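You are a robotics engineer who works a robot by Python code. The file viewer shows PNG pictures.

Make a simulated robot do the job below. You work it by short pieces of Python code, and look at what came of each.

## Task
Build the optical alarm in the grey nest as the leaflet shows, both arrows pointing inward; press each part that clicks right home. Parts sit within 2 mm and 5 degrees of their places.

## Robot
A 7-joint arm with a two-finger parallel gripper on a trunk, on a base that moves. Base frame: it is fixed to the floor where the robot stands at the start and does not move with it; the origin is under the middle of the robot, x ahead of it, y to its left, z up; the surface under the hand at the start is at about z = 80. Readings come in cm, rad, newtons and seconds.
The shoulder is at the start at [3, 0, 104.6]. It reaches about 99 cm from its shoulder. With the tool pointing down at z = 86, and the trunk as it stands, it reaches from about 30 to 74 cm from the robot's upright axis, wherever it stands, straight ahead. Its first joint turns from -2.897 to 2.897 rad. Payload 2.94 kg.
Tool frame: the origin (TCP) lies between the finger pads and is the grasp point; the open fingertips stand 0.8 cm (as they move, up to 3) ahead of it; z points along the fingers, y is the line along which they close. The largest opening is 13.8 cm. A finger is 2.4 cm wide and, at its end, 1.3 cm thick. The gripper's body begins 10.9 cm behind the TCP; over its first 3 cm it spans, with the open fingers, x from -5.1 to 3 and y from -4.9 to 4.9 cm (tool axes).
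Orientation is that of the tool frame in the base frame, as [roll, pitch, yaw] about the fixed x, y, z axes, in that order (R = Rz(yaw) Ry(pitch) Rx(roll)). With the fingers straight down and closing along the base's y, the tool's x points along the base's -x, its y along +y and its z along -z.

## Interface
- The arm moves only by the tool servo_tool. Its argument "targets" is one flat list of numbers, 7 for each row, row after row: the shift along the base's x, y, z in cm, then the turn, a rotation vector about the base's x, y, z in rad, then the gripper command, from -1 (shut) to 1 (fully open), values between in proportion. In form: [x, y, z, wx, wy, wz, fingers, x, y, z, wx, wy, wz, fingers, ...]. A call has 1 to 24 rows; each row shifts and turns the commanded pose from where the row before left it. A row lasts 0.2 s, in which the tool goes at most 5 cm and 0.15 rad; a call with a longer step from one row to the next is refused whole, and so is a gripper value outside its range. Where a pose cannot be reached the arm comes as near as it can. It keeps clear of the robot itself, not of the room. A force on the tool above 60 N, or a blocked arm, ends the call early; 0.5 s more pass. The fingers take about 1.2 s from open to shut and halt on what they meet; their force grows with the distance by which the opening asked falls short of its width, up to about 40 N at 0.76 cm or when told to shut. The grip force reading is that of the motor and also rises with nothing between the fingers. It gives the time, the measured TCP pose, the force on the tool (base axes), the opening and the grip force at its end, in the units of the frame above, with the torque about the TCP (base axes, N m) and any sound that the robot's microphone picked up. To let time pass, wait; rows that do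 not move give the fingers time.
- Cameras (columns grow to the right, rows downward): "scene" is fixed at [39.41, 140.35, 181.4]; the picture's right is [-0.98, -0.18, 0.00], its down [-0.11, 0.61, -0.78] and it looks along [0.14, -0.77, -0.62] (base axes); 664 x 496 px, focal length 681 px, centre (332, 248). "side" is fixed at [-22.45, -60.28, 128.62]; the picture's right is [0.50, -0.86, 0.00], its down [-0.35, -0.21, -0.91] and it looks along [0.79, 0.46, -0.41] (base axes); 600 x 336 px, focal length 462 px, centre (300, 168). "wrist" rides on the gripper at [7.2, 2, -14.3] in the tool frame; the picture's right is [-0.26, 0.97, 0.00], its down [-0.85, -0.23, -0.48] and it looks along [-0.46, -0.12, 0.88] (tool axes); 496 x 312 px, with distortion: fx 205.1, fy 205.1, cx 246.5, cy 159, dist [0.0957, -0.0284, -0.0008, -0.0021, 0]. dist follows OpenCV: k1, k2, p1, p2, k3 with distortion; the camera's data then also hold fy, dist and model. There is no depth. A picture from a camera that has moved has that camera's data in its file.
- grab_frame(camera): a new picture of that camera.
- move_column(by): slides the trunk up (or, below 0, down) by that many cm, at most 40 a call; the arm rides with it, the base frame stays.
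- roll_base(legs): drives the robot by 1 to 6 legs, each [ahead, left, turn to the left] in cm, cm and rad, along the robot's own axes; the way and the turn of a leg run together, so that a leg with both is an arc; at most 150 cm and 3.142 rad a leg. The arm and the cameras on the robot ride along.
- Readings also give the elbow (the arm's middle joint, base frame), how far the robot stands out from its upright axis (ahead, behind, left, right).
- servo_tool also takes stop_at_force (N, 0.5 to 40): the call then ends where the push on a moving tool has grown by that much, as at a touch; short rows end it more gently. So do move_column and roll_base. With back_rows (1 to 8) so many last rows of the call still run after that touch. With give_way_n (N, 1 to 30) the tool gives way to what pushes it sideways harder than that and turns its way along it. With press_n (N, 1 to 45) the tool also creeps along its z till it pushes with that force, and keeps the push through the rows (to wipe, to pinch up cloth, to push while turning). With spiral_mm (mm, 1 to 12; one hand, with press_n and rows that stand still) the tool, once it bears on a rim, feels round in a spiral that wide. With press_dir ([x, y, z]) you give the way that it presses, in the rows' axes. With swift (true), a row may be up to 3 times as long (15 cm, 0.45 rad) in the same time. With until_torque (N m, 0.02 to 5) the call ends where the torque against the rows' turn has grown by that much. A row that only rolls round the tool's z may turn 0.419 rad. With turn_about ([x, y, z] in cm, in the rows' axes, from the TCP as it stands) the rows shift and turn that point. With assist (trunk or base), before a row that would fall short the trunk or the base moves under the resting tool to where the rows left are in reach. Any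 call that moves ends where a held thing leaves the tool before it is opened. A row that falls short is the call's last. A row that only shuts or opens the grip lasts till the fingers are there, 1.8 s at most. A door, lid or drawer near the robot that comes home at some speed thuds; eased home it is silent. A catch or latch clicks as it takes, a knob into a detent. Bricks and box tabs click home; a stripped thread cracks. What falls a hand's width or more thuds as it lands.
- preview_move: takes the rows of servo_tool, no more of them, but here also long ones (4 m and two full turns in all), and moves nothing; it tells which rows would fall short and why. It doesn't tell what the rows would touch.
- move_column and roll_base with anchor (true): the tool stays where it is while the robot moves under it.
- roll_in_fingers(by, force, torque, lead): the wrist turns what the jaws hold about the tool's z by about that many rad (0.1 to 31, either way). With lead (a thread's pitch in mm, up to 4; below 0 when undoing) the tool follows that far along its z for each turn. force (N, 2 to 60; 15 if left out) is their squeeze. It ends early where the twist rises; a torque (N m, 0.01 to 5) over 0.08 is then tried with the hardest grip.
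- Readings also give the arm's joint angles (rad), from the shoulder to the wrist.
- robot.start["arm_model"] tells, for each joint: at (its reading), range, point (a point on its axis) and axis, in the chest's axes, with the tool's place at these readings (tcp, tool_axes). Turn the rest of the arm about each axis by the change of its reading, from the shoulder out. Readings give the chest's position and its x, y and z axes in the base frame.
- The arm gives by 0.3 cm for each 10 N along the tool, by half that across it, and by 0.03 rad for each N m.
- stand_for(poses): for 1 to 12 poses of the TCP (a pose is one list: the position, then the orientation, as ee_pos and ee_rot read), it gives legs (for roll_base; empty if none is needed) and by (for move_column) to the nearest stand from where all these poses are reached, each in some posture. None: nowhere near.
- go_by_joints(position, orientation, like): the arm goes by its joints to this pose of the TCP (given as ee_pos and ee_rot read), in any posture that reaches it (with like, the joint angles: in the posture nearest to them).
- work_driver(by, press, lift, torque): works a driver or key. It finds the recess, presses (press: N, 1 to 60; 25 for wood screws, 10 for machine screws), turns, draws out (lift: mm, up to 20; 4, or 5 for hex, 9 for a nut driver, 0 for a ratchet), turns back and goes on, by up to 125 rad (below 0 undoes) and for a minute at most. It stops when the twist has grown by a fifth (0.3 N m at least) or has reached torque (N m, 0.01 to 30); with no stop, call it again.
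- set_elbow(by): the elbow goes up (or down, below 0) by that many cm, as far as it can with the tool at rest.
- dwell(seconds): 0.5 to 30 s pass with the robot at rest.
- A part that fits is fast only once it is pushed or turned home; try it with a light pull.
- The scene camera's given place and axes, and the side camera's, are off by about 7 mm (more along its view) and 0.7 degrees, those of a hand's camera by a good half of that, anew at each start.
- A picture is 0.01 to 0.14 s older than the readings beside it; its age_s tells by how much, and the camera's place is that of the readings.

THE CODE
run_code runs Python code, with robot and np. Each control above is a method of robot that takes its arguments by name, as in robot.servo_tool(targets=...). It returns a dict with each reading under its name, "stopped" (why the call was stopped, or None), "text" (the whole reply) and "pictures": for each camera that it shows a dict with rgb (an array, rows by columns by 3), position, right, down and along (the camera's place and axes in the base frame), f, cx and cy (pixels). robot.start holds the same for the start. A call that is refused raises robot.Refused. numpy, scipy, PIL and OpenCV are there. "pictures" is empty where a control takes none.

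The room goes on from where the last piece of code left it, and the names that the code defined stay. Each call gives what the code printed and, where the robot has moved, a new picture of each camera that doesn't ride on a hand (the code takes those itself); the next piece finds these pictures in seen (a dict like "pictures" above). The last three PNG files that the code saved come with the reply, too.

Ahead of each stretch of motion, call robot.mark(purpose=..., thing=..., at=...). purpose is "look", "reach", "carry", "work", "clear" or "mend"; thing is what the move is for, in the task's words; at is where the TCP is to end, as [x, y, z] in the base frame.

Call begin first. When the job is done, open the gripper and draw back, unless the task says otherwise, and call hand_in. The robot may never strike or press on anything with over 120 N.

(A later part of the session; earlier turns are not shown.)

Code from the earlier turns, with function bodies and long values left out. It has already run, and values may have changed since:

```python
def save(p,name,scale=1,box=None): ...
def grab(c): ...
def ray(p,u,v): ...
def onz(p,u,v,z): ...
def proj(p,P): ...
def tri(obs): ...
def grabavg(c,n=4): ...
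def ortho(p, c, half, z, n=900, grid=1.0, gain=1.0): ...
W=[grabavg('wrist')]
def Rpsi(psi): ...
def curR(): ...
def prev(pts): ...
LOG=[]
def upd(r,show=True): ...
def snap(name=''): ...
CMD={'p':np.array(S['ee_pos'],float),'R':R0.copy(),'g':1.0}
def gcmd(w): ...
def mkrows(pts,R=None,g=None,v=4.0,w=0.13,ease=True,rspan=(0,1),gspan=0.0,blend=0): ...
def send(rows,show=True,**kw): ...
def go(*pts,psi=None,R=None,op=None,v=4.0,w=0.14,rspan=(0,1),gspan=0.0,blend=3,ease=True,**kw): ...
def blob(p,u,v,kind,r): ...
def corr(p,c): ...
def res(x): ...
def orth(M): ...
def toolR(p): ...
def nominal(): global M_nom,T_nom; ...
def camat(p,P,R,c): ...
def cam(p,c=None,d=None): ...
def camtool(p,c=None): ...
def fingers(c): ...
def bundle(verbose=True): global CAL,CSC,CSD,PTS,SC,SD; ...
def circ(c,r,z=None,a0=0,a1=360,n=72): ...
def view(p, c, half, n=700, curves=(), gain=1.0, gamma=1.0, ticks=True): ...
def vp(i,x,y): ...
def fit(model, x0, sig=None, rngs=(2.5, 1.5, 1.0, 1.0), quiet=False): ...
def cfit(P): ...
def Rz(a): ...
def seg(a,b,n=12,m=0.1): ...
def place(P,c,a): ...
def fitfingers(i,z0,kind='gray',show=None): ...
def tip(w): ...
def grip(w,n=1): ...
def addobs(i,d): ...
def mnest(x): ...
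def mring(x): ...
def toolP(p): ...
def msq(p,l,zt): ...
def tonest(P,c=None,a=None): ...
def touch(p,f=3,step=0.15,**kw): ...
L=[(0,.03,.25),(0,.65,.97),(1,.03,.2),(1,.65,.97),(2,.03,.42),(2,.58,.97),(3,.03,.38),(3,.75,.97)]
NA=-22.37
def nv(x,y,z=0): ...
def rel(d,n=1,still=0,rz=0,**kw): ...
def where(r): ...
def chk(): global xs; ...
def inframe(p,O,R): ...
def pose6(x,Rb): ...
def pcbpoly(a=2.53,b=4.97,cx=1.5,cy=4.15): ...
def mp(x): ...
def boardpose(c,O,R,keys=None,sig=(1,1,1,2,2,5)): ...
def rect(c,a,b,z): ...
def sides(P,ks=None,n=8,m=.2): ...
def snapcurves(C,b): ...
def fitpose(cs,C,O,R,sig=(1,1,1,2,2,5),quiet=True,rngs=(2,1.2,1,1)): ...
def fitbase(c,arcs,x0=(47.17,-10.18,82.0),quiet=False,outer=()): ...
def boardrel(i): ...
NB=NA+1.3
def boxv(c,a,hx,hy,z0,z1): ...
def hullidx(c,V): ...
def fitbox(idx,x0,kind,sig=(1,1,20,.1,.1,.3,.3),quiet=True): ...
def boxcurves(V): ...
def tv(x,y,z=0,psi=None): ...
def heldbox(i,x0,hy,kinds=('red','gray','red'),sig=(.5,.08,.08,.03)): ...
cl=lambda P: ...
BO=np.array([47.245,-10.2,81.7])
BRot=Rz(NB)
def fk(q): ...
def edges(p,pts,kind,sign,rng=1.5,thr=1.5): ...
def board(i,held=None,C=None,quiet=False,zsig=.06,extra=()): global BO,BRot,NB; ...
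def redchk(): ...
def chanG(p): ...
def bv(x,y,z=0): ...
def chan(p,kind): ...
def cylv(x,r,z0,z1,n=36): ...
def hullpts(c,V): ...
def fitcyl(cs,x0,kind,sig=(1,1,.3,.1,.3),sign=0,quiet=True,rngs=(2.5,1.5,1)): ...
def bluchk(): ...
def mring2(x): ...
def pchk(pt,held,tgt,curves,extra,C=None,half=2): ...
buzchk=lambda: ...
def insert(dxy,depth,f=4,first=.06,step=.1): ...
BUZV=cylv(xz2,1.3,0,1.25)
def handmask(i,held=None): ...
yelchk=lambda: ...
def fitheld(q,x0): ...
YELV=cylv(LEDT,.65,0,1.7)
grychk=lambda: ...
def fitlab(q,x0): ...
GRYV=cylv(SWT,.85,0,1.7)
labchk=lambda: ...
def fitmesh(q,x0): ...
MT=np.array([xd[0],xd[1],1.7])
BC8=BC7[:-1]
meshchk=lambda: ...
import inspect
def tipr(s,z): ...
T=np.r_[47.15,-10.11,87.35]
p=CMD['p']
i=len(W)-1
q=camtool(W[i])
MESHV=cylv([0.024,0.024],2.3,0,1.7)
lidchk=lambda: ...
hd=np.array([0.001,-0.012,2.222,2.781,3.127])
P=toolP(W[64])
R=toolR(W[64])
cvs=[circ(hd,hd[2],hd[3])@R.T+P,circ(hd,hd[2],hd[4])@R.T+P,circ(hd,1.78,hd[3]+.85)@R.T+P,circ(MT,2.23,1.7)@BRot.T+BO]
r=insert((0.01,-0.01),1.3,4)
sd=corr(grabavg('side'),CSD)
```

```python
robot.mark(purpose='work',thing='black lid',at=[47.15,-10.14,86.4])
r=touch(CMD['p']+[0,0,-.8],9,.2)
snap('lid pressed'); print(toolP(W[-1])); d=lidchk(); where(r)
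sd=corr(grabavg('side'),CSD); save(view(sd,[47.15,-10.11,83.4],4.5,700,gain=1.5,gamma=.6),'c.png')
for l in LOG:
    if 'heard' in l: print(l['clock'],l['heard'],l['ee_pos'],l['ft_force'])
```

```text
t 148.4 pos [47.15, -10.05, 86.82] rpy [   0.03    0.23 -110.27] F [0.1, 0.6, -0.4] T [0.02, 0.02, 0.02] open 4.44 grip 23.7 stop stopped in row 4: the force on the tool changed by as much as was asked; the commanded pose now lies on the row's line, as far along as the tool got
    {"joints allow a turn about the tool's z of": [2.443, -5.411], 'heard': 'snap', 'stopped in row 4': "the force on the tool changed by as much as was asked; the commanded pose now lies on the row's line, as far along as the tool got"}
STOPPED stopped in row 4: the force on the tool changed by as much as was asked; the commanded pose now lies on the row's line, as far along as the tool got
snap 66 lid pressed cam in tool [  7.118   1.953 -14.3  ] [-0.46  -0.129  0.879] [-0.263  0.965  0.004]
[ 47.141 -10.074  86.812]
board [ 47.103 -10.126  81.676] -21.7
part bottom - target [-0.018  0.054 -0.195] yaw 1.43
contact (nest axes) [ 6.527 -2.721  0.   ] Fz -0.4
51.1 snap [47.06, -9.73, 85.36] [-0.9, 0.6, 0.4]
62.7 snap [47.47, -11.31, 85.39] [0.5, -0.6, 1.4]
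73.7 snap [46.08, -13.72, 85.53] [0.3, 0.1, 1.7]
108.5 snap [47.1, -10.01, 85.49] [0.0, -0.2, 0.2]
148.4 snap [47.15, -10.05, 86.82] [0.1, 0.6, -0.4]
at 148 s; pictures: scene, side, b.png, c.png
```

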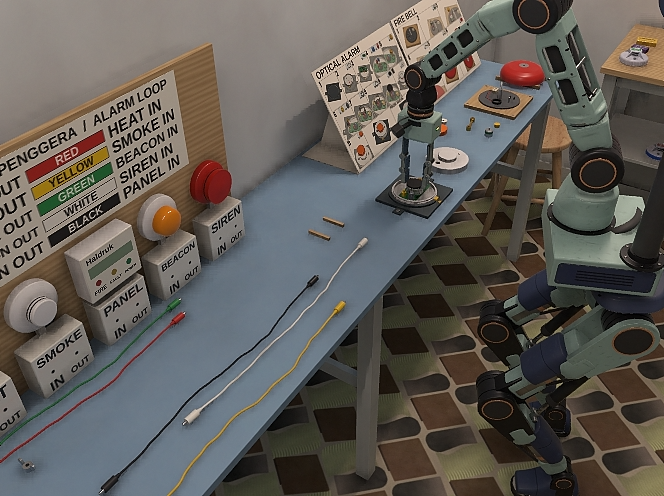

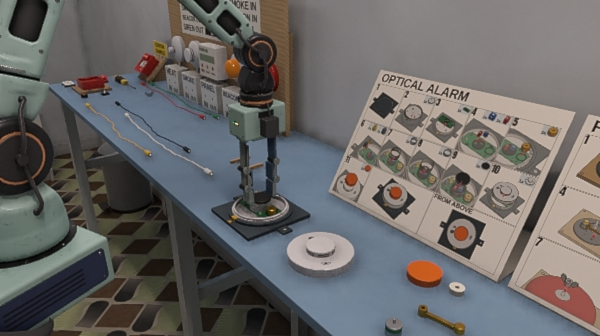

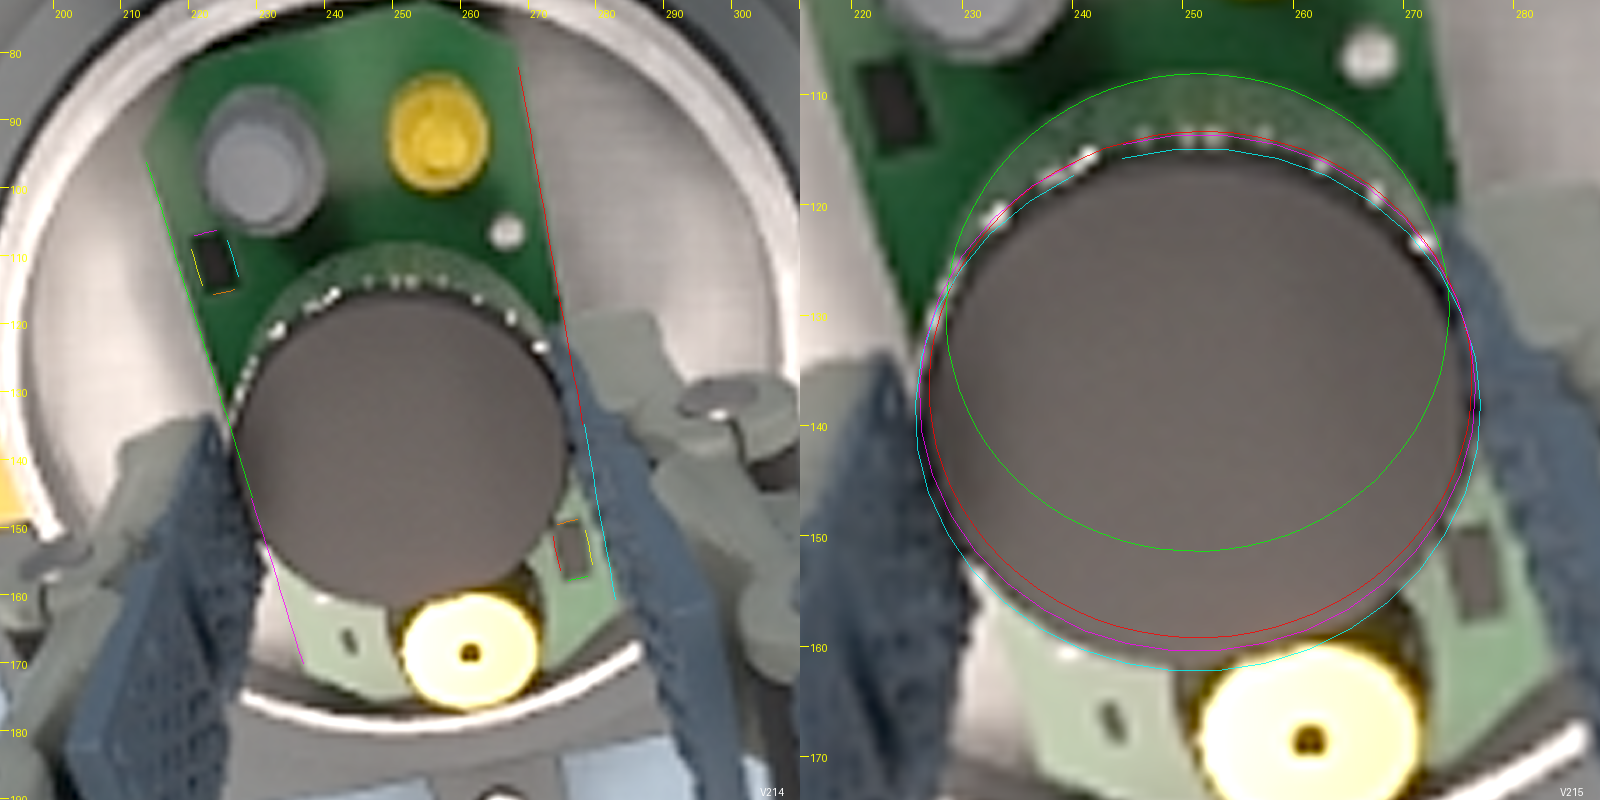

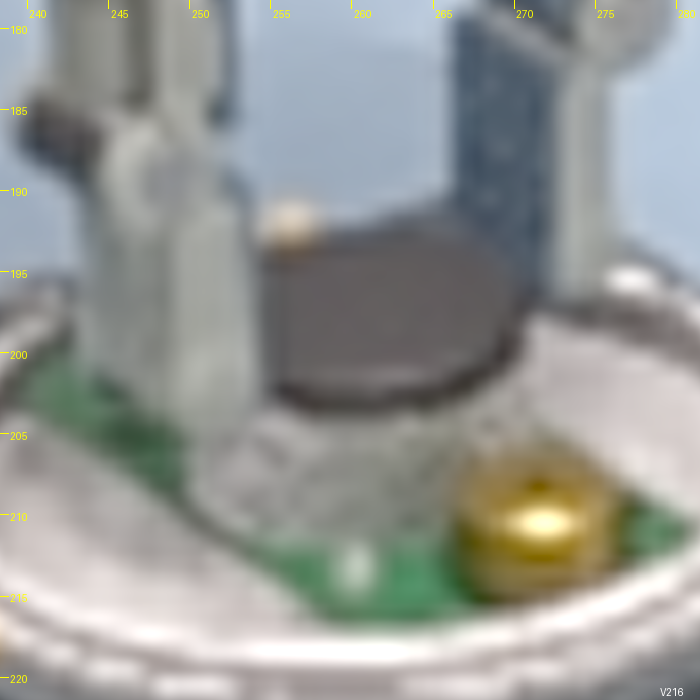

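```python
for k in (27,51,52,40,47,56,62): W[k]['mask']=handmask(k)
cs=[SD,cam(51),cam(27),cam(62),cam(56)]
xc=fitcyl(cs,[39.4,-28.8,5.9,79.85,81.55],'gray',sig=(1,1,.3,.05,.3),quiet=False)
cv=[circ(xc,xc[2],xc[3]),circ(xc,xc[2],xc[4]),circ(xc,2.6,xc[4]),circ(xc,2.6,82.9),PTS['hb'][None],PTS['hs'][None]]
save(np.vstack([np.hstack([view(c,[xc[0],xc[1],81],8,600,cv) for c in cs[:3]]),np.hstack([view(c,[xc[0],xc[1],81],8,600,cv) for c in cs[3:]+[SC]])]),'a.png')
for k,t in (('hb',(-0.906,3.835)),('hs',(1.289,3.619))):
    v=PTS[k][:2]-xc[:2]; print(k,np.hypot(*v),np.degrees(np.arctan2(v[1],v[0])),np.hypot(*t),np.degrees(np.arctan2(t[1],t[0]))+NB)
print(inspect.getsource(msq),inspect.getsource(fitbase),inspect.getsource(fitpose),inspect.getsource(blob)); print(L)
```

```text
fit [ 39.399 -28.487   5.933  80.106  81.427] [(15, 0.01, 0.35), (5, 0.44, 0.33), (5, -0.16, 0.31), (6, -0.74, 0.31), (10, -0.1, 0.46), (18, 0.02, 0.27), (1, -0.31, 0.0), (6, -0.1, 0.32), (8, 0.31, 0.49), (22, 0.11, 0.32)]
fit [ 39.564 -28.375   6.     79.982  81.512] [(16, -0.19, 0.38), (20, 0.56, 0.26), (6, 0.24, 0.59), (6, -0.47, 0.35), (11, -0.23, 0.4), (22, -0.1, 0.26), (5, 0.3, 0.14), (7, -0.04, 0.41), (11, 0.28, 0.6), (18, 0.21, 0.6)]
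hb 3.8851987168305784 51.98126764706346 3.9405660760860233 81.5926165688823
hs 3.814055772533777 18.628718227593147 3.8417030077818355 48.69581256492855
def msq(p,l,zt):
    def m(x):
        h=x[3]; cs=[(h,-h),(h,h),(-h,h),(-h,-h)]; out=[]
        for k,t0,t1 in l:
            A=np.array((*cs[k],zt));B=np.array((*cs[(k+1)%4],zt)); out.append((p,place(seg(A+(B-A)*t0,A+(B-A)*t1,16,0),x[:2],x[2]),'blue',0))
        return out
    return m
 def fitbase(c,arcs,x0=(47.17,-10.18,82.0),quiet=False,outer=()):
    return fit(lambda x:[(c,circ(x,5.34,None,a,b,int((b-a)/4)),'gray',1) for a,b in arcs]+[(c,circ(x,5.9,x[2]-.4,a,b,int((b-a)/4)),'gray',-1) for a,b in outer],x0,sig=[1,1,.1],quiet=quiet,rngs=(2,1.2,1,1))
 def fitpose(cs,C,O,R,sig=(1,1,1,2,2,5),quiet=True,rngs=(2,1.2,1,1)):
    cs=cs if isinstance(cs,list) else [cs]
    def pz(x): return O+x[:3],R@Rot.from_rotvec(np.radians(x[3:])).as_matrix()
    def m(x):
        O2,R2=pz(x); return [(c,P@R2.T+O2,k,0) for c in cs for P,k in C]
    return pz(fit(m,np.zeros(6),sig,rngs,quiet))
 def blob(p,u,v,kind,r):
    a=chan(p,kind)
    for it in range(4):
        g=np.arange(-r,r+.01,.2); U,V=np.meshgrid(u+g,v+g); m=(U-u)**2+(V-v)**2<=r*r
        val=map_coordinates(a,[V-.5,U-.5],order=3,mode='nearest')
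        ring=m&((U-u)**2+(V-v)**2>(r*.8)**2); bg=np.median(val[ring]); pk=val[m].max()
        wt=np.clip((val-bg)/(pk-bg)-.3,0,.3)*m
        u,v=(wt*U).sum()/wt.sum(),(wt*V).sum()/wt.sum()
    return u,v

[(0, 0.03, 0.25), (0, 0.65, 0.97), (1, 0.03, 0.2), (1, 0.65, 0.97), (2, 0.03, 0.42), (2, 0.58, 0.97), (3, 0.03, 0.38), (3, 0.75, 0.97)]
at 148 s; pictures: a.png
```

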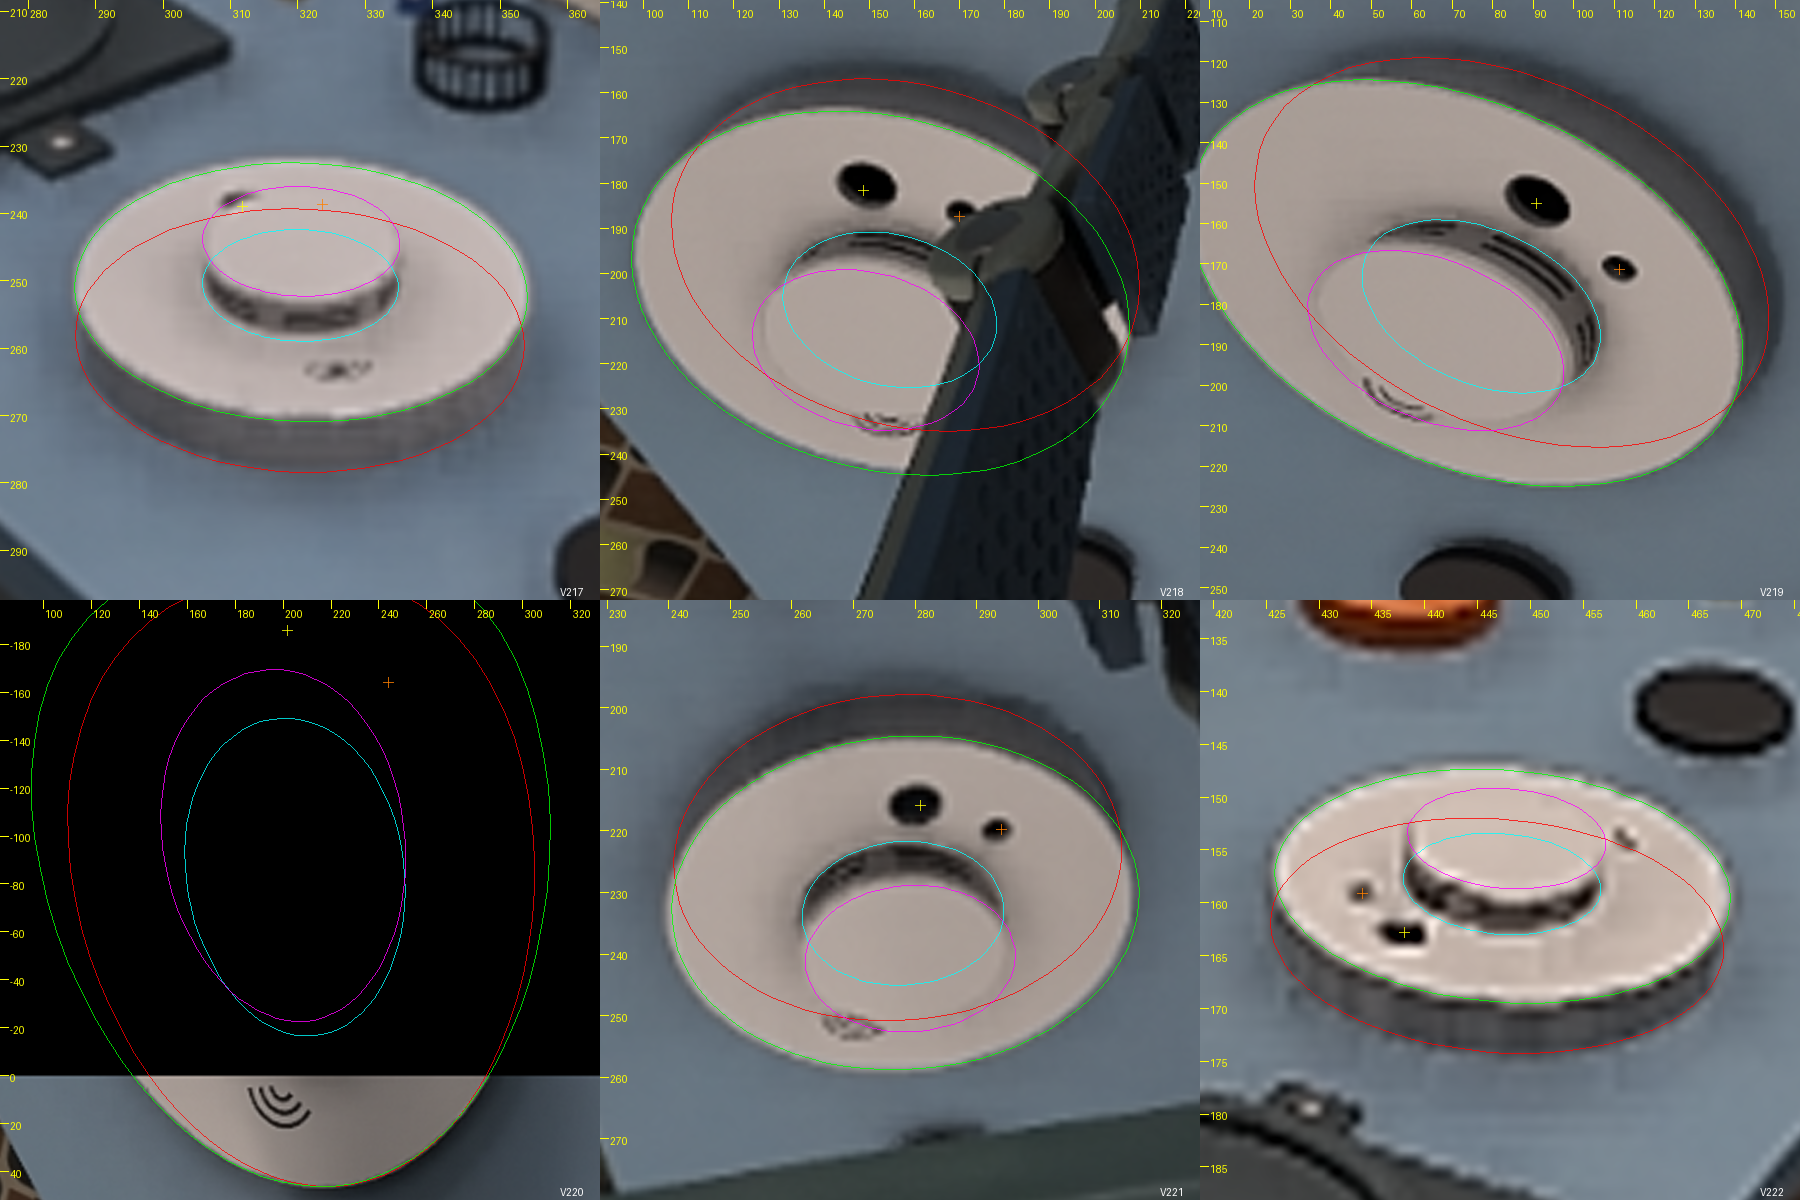

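```python
robot.mark(purpose='clear',thing='black lid',at=[46.9,-10.6,88.3])
grip(5.4); snap('lid released')
robot.mark(purpose='reach',thing='white cover',at=[39.55,-28.35,82.1])
p=CMD['p']
go(p+[-.2,-.5,1.6],[40.3,-26.5,86.8],[39.55,-28.35,83.8],op=13.8,blend=2.5,gspan=.7)
snap('cover hover'); i=len(W)-1; W[i]['mask']=handmask(i); c=cam(i)
def fitcov(c,x0,zs=.03,quiet=False):
    x=fit(lambda x:[(c,circ(x,x[2],x[3],0,360,120),'satb',0)],x0,sig=[1,1,.1,zs],quiet=quiet)
    return x
x=fitcov(c,[39.55,-28.35,5.93,81.56])
save(W[i],'a.png',2.5)
save(view(c,[x[0],x[1],81.5],8,1000,[circ(x,x[2],x[3]),PTS['hb'][None],PTS['hs'][None]]),'b.png')
```

```text
t 149.0 pos [47.15, -10.05, 86.83] rpy [   0.03    0.23 -110.27] F [0.0, -1.0, -0.1] T [0.01, 0.01, -0.02] open 5.39 grip 0.1 stop None
    {'mean force': [-0.04, 0.18, -0.07], "joints allow a turn about the tool's z of": [2.443, -5.411]}
snap 67 lid released cam in tool [  7.105   1.947 -14.301] [-0.46  -0.129  0.879] [-0.263  0.965  0.004]
t 151.1 pos [39.54, -28.6, 83.88] rpy [   0.26    0.17 -110.04] F [0.1, 0.2, -0.6] T [0.0, -0.01, 0.0] open 13.72 grip 0.1 stop None
    {"joints allow a turn about the tool's z of": [2.793, -4.887]}
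   err [-0.01 -0.25  0.08]
snap 68 cover hover cam in tool [  7.356   1.933 -14.289] [-0.461 -0.128  0.878] [-0.263  0.965  0.002]
fit [ 39.526 -28.39    6.012  81.562] [(119, -0.01, 0.26)]
at 151 s; pictures: scene, side, a.png, b.png
```

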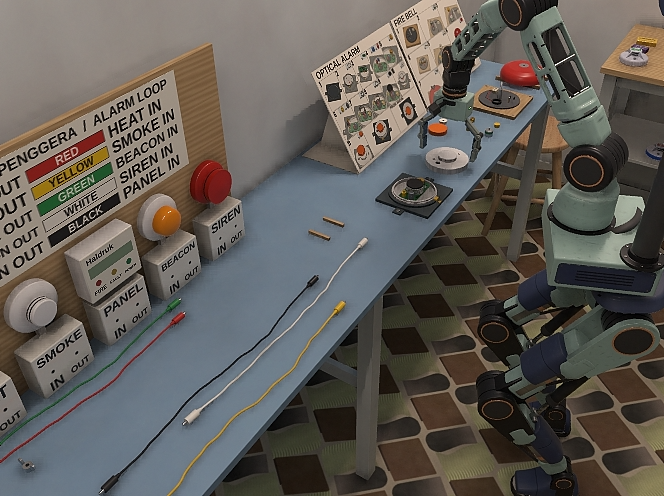

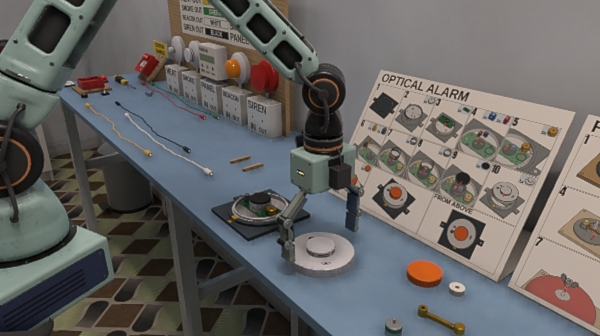

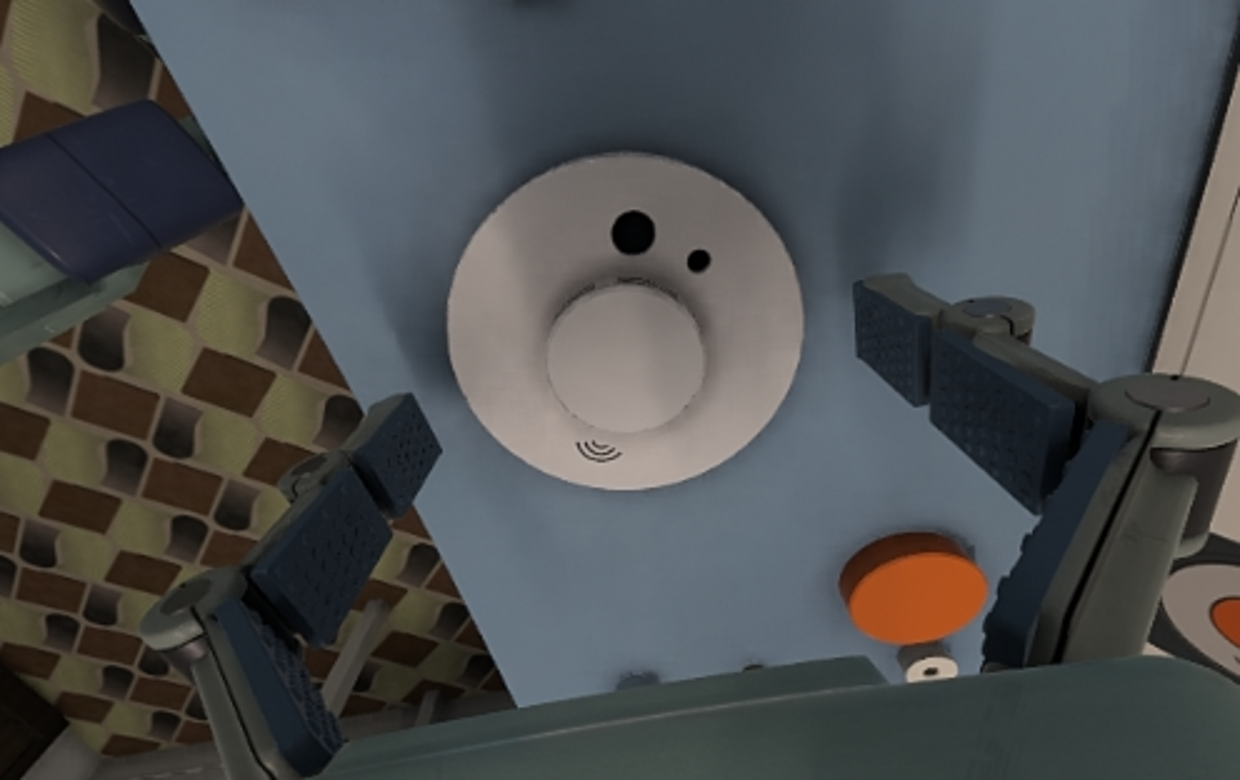

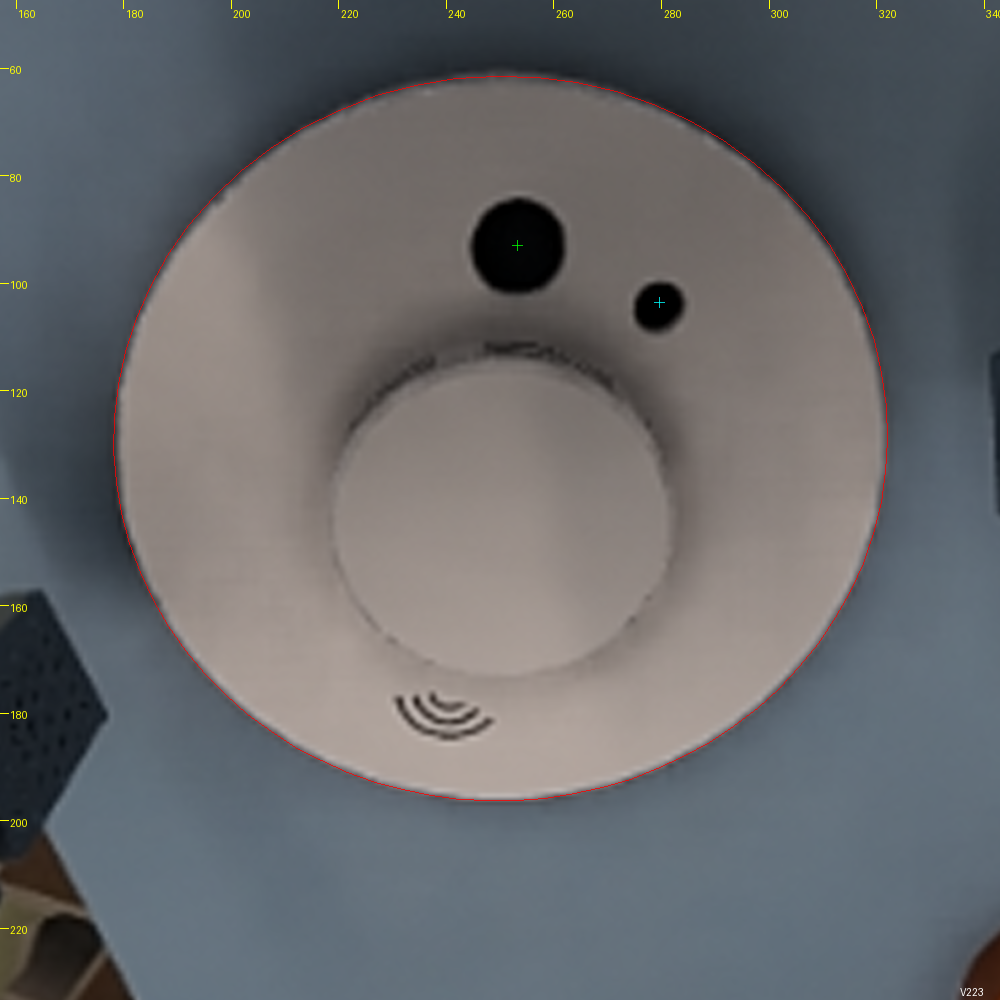

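```python
xcov=x
go([39.55,-28.30,82.05],v=1.0,op=13.0)
grip(11.05)
snap('cover gripped'); i=len(W)-1; W[i]['mask']=handmask(i); q=camtool(W[i]); print(toolP(W[i]))
z=toolP(W[i])[2]
def fitcov(c,x0,zs=.03,rs=.1,quiet=False,kind='gray'):
    return fit(lambda x:[(c,circ(x,x[2],x[3],0,360,120),kind,0)],x0,sig=[1,1,rs,zs],quiet=quiet)
hc=fitcov(q,[0,0,5.93,z-81.56]); fitcov(q,[0,0,5.93,z-81.56],kind='satb')
def holes(q,hc,a0=None):
    out=[]
    for a,rr,r_ in ((a0,3.9,.7),(a0+33.2,3.8,.38)):
        x0=[hc[0]+rr*np.cos(np.radians(a)),hc[1]+rr*np.sin(np.radians(a)),r_]
        x=fit(lambda x:[(q,circ(x,x[2],hc[3],0,360,30),'gray',0)],x0,quiet=True); v=x[:2]-hc[:2]
        print('hole',x,np.hypot(*v).round(3),np.degrees(np.arctan2(v[1],v[0])).round(2)); out.append(x)
    return out
HO=holes(q,hc,18)
hdm=fit(lambda x:[(q,circ(x,x[2],x[3],0,360,60),'gray',0)],[hc[0],hc[1],2.55,hc[3]-1.25],sig=[.01,.01,1,1])
save(view(q,[0,0,.6],8.5,1000,[circ(hc,hc[2],hc[3])]+[circ(h,h[2],hc[3]) for h in HO]+[circ(hdm,hdm[2],hdm[3])]),'a.png')
sd=corr(grabavg('side'),CSD); sc=corr(grabavg('scene'),CSC); save(np.hstack([view(s_,[39.5,-28.4,81.5],9,700,gain=1.3,gamma=.8) for s_ in (sd,sc)]),'b.png')
```

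```text
t 152.0 pos [39.51, -28.47, 81.95] rpy [   0.21    0.17 -110.04] F [0.3, -0.2, 0.0] T [0.02, -0.01, -0.02] open 12.95 grip 0.0 stop None
    {"joints allow a turn about the tool's z of": [2.793, -4.887]}
   err [-0.04 -0.17 -0.1 ]
t 153.1 pos [39.5, -28.46, 81.99] rpy [  -0.15   -0.17 -110.1 ] F [1.0, -0.2, 1.7] T [0.03, -0.11, 0.04] open 11.94 grip 39.3 stop None
    {'mean force': [-0.09, -0.03, 0.86], "joints allow a turn about the tool's z of": [2.793, -4.887]}
snap 69 cover gripped cam in tool [  7.353   1.899 -14.457] [-0.457 -0.121  0.881] [-0.261  0.965 -0.003]
[ 39.495 -28.455  82.001]
fit [ 0.185 -0.002  5.927  0.441] [(96, 0.01, 0.24)]
fit [ 0.171 -0.005  5.969  0.44 ] [(90, -0.01, 0.26)]
hole [3.841 1.227 0.652] 3.857 18.58
hole [2.515 2.973 0.361] 3.779 51.92
fit [ 0.183  0.019  2.59  -0.599] [(48, 0.08, 0.42)]
at 153 s; pictures: scene, side, a.png, b.png
```

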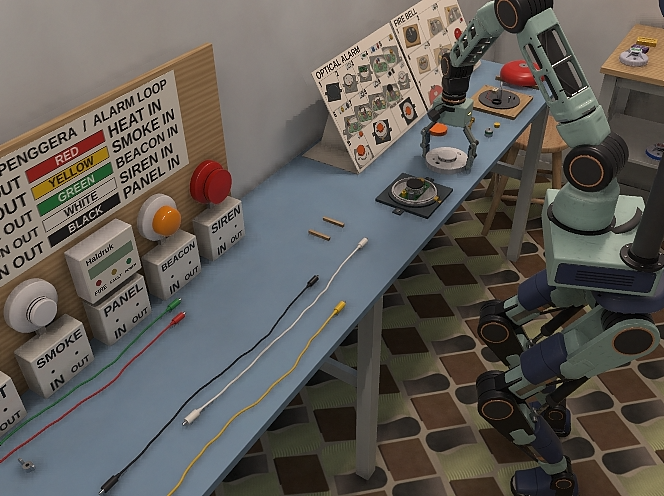

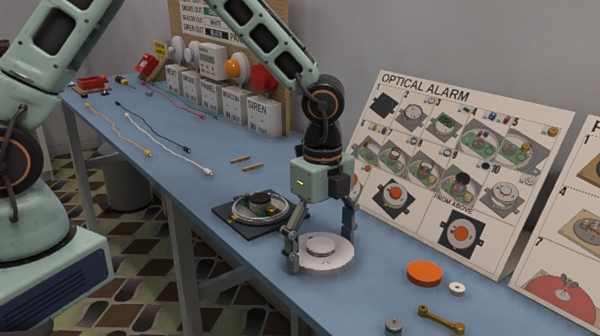

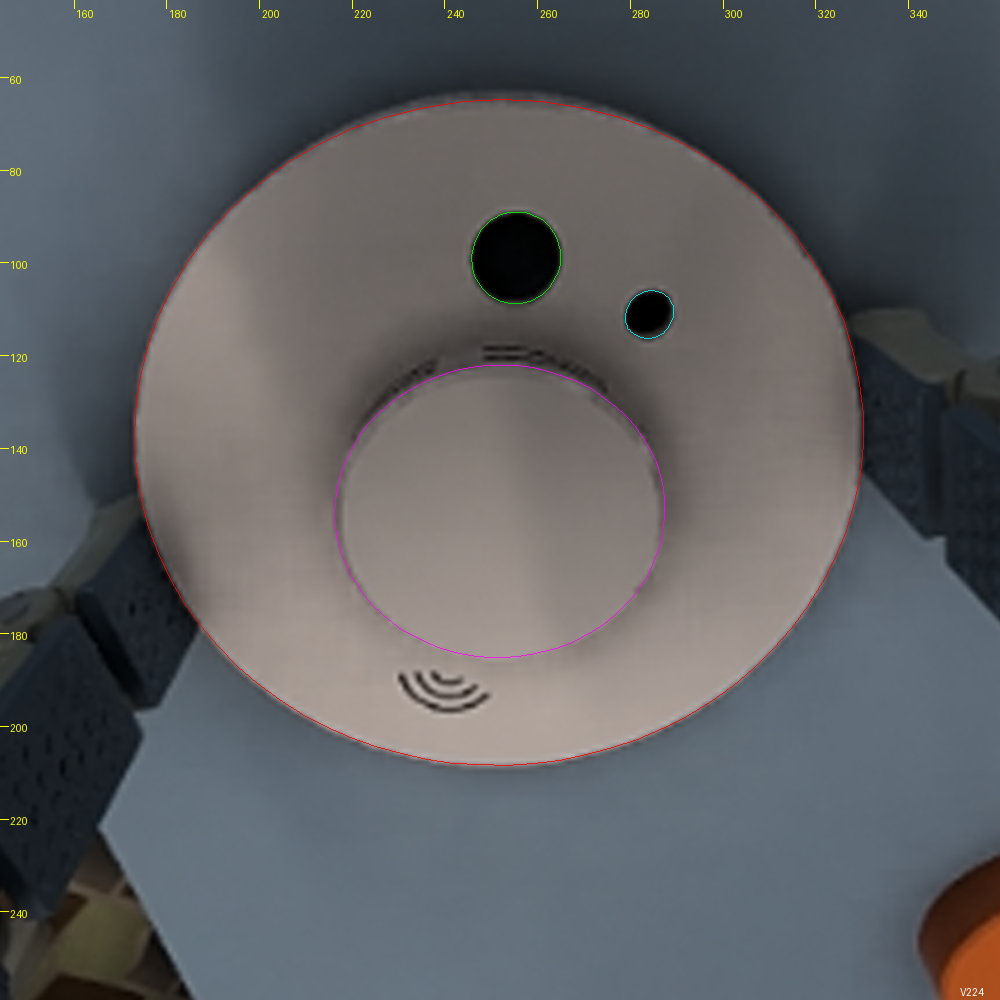

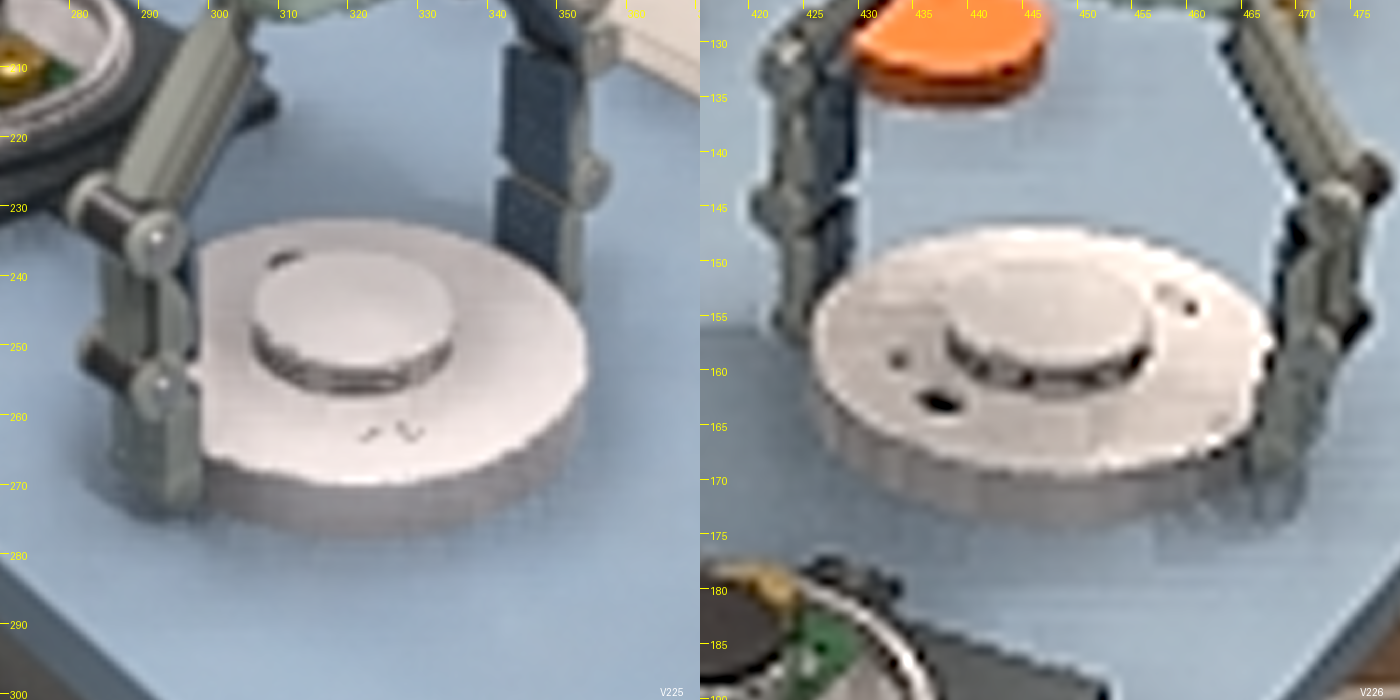

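```python
hc=fitcov(q,[0.12,0,5.97,.55],zs=1,rs=.002); HO=holes(q,hc,18.5)
W[67]['mask']=handmask(67); c=cam(67)
xs67=fit(msq(c,L,80.8),[47.15,-10.15,-22.4,7.42])
xb67=fitbase(c,[(0,360)],x0=(47.1,-10.13,82.05))
W[56]['mask']=handmask(56); c56=cam(56)
xs56=fit(msq(c56,L,80.8),[47.15,-10.15,-22.4,7.42]); xb56=fitbase(c56,[(0,360)],x0=(47.1,-10.13,82.05))
def sq(x,z=80.8): h=x[3]; return place(np.array([(h,-h,z),(h,h,z),(-h,h,z),(-h,-h,z),(h,-h,z)]),x[:2],x[2])
b,P,R=board(67,None,C=BC8,quiet=True,extra=[BUZV,YELV,GRYV,cylv([0.024,0.024],2.3,0,2.35)])
gt=np.array([-0.906,3.835,1.7])@BRot.T+BO; yt=np.array([1.289,3.619,1.7])@BRot.T+BO
save(view(c,[47.15,-10.15,81.5],11,1300,[m[1] for m in msq(c,L,80.8)(xs67)]+[circ(xb67,5.34),circ(xb67,5.61),gt[None],yt[None]],gain=1.5,gamma=.7),'a.png')
save(view(c,(gt+yt)/2,2.5,900,[circ(gt,.55),circ(yt,.27),circ(gt-[0,0,.9],.8),circ(yt-[0,0,.9],.6)],gain=1.5,gamma=.7),'b.png')
```

```text
fit [ 0.135 -0.013  5.97   0.545] [(96, 0.01, 0.24)]
hole [3.819 1.225 0.657] 3.886 18.58
hole [2.483 2.983 0.364] 3.806 51.92
fit [ 47.193 -10.017 -22.317   7.432] [(16, -0.03, 0.22), (16, -0.03, 0.31), (16, -0.01, 0.23), (11, -0.02, 0.09)]
fit [ 47.126 -10.063  82.114] [(66, 0.0, 0.1)]
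fit [ 47.045 -10.149 -22.354   7.456] [(16, -0.02, 0.24), (16, -0.04, 0.29), (16, 0.16, 0.41), (12, 0.0, 0.13), (2, 0.0, 0.1)]
fit [ 47.015 -10.126  82.138] [(72, 0.0, 0.13)]
board [ 47.105 -10.118  81.652] -21.76
at 153 s; pictures: a.png, b.png
```

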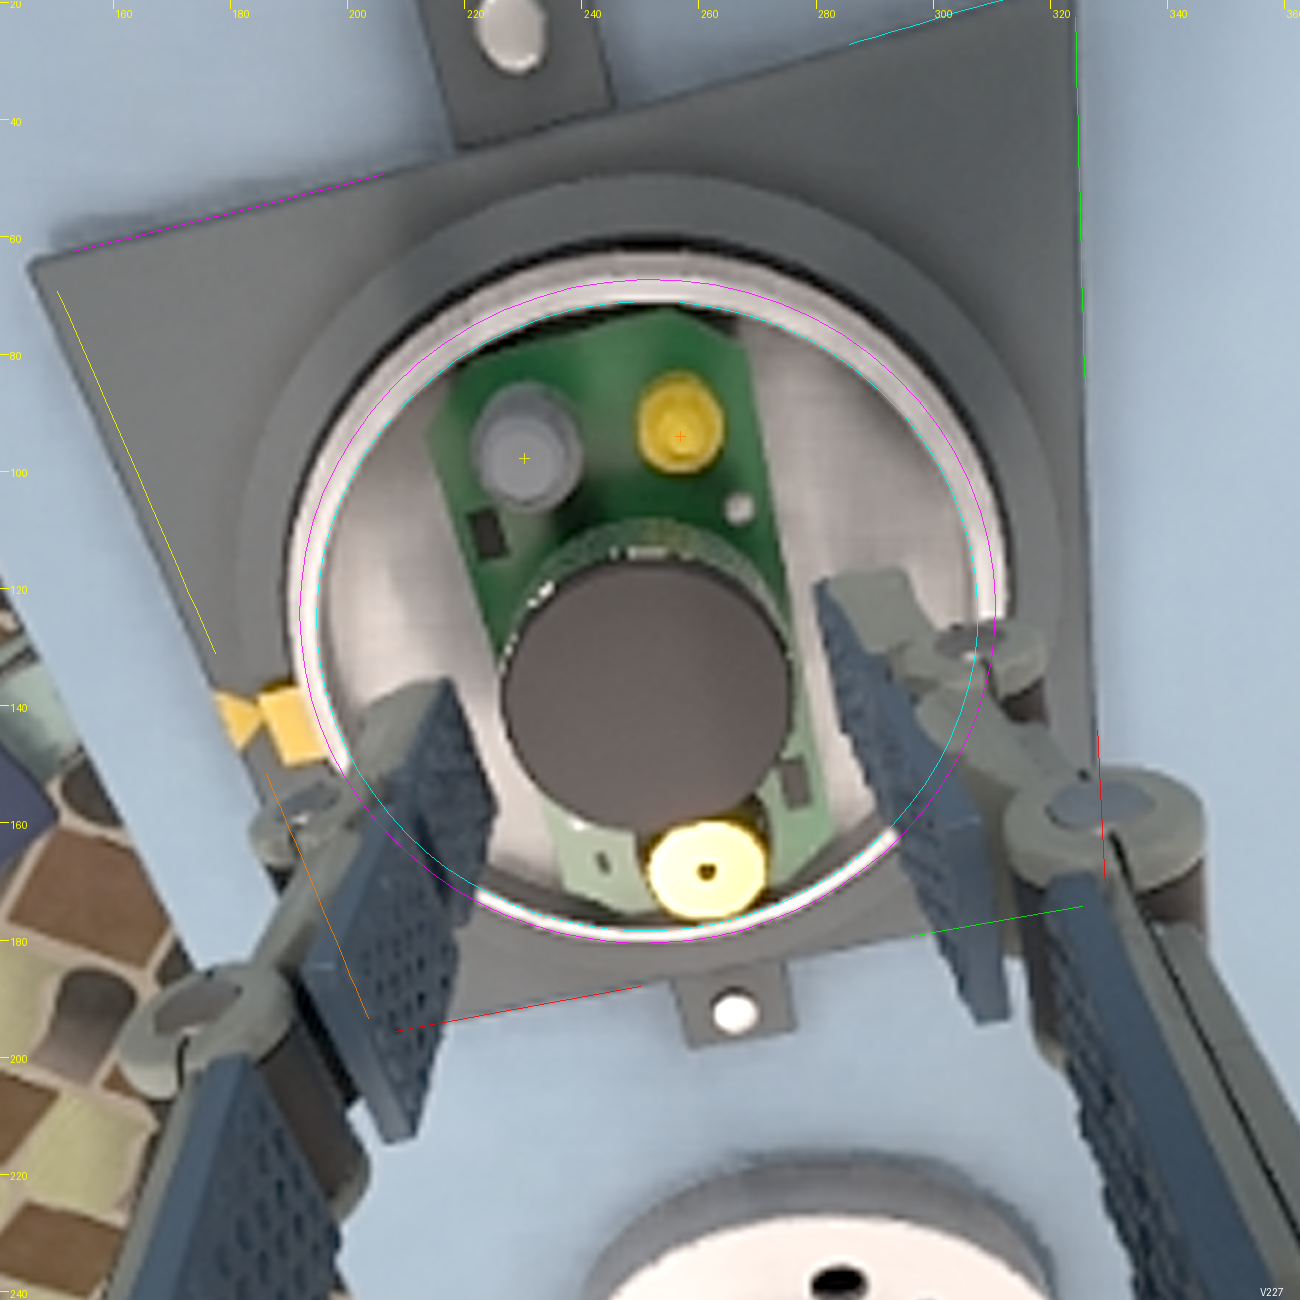

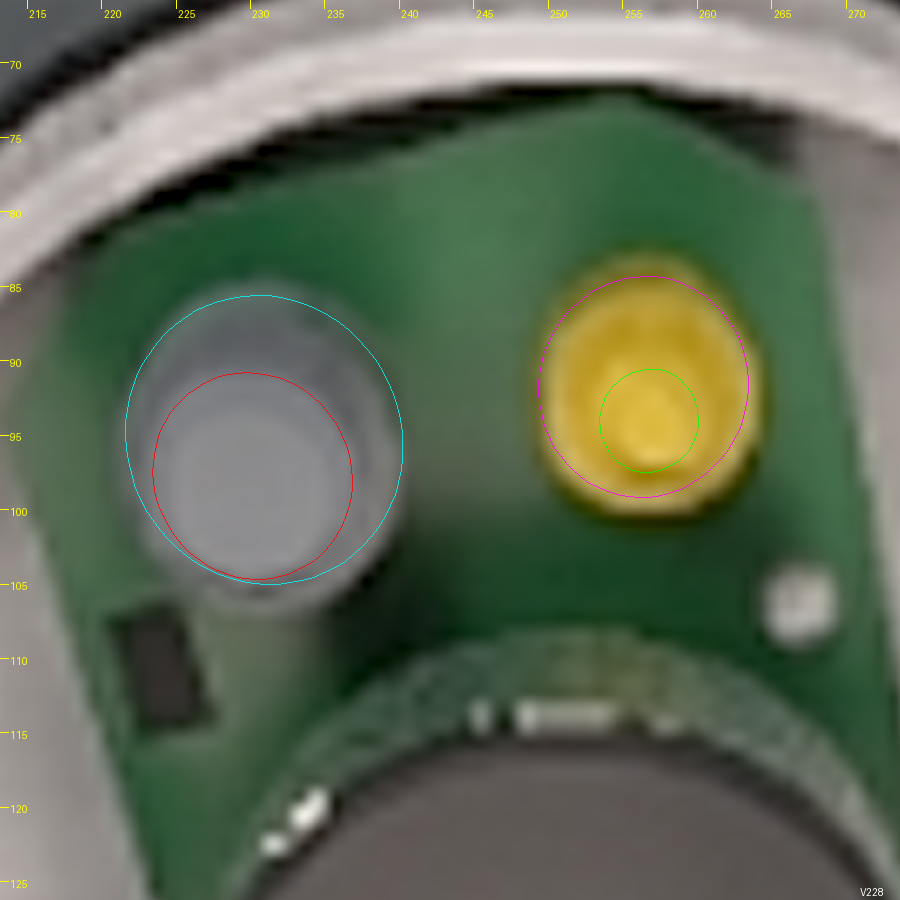

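```python
L2=[(0,.03,.45),(0,.55,.97),(1,.03,.38),(1,.62,.97),(2,.03,.42),(2,.58,.97),(3,.03,.38),(3,.62,.97)]
def msq2(c,zt=80.8,kind='gray'):
    f=msq(c,L2,zt); return lambda x:[(a,b,kind,0) for a,b,_,_ in f(x)]
for k in (56,64,66,67):
    W[k]['mask']=handmask(k); c=cam(k); print(k)
    xb_=fitbase(c,[(0,360)],x0=(47.1,-10.13,82.05))
    xs_=fit(msq2(c),[xb_[0],xb_[1],-22.4,7.47],rngs=(3,2,1.2,1))
    print('   base - nest',(xb_[:2]-xs_[:2])@Rz(NA)[:2,:2])
xs67=xs_; xb67=xb_
save(view(c,[47.15,-10.15,81.5],11,1100,[m[1] for m in msq2(c)(xs67)]+[circ(xb67,5.34),circ(xs67,6.7,81.45),circ(xs67,6.0,81.45)],gain=1.5,gamma=.7),'a.png')
```

```text
56
fit [ 47.015 -10.126  82.138] [(72, 0.0, 0.13)]
fit [ 46.846 -10.21  -22.495   7.621] [(4, -0.06, 0.13), (16, 0.02, 0.13), (16, 0.05, 0.12), (16, 0.0, 0.13), (16, 0.02, 0.11), (3, -0.01, 0.05)]
   base - nest [0.124 0.142]
64
fit [ 47.062 -10.131  82.19 ] [(65, -0.0, 0.11)]
fit [ 46.888 -10.242 -22.476   7.636] [(7, 0.01, 0.15), (16, 0.01, 0.14), (16, -0.03, 0.13), (16, 0.05, 0.14), (16, 0.02, 0.11), (2, 0.11, 0.1), (1, 0.62, 0.0), (1, -0.79, 0.0)]
   base - nest [0.119 0.168]
66
fit [ 47.126 -10.066  82.12 ] [(64, 0.0, 0.11)]
fit [ 46.985 -10.081 -22.49    7.6  ] [(6, 0.04, 0.15), (16, -0.01, 0.14), (16, -0.0, 0.12), (16, 0.01, 0.11), (16, -0.02, 0.09), (2, 0.04, 0.05), (1, 0.58, 0.0)]
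   base - nest [0.125 0.067]
67
fit [ 47.126 -10.063  82.114] [(66, 0.0, 0.1)]
fit [ 46.983 -10.079 -22.482   7.601] [(6, -0.02, 0.15), (16, -0.06, 0.15), (16, -0.0, 0.15), (16, -0.07, 0.11), (16, -0.02, 0.09), (1, 0.47, 0.0)]
   base - nest [0.126 0.069]
at 153 s; pictures: a.png
```

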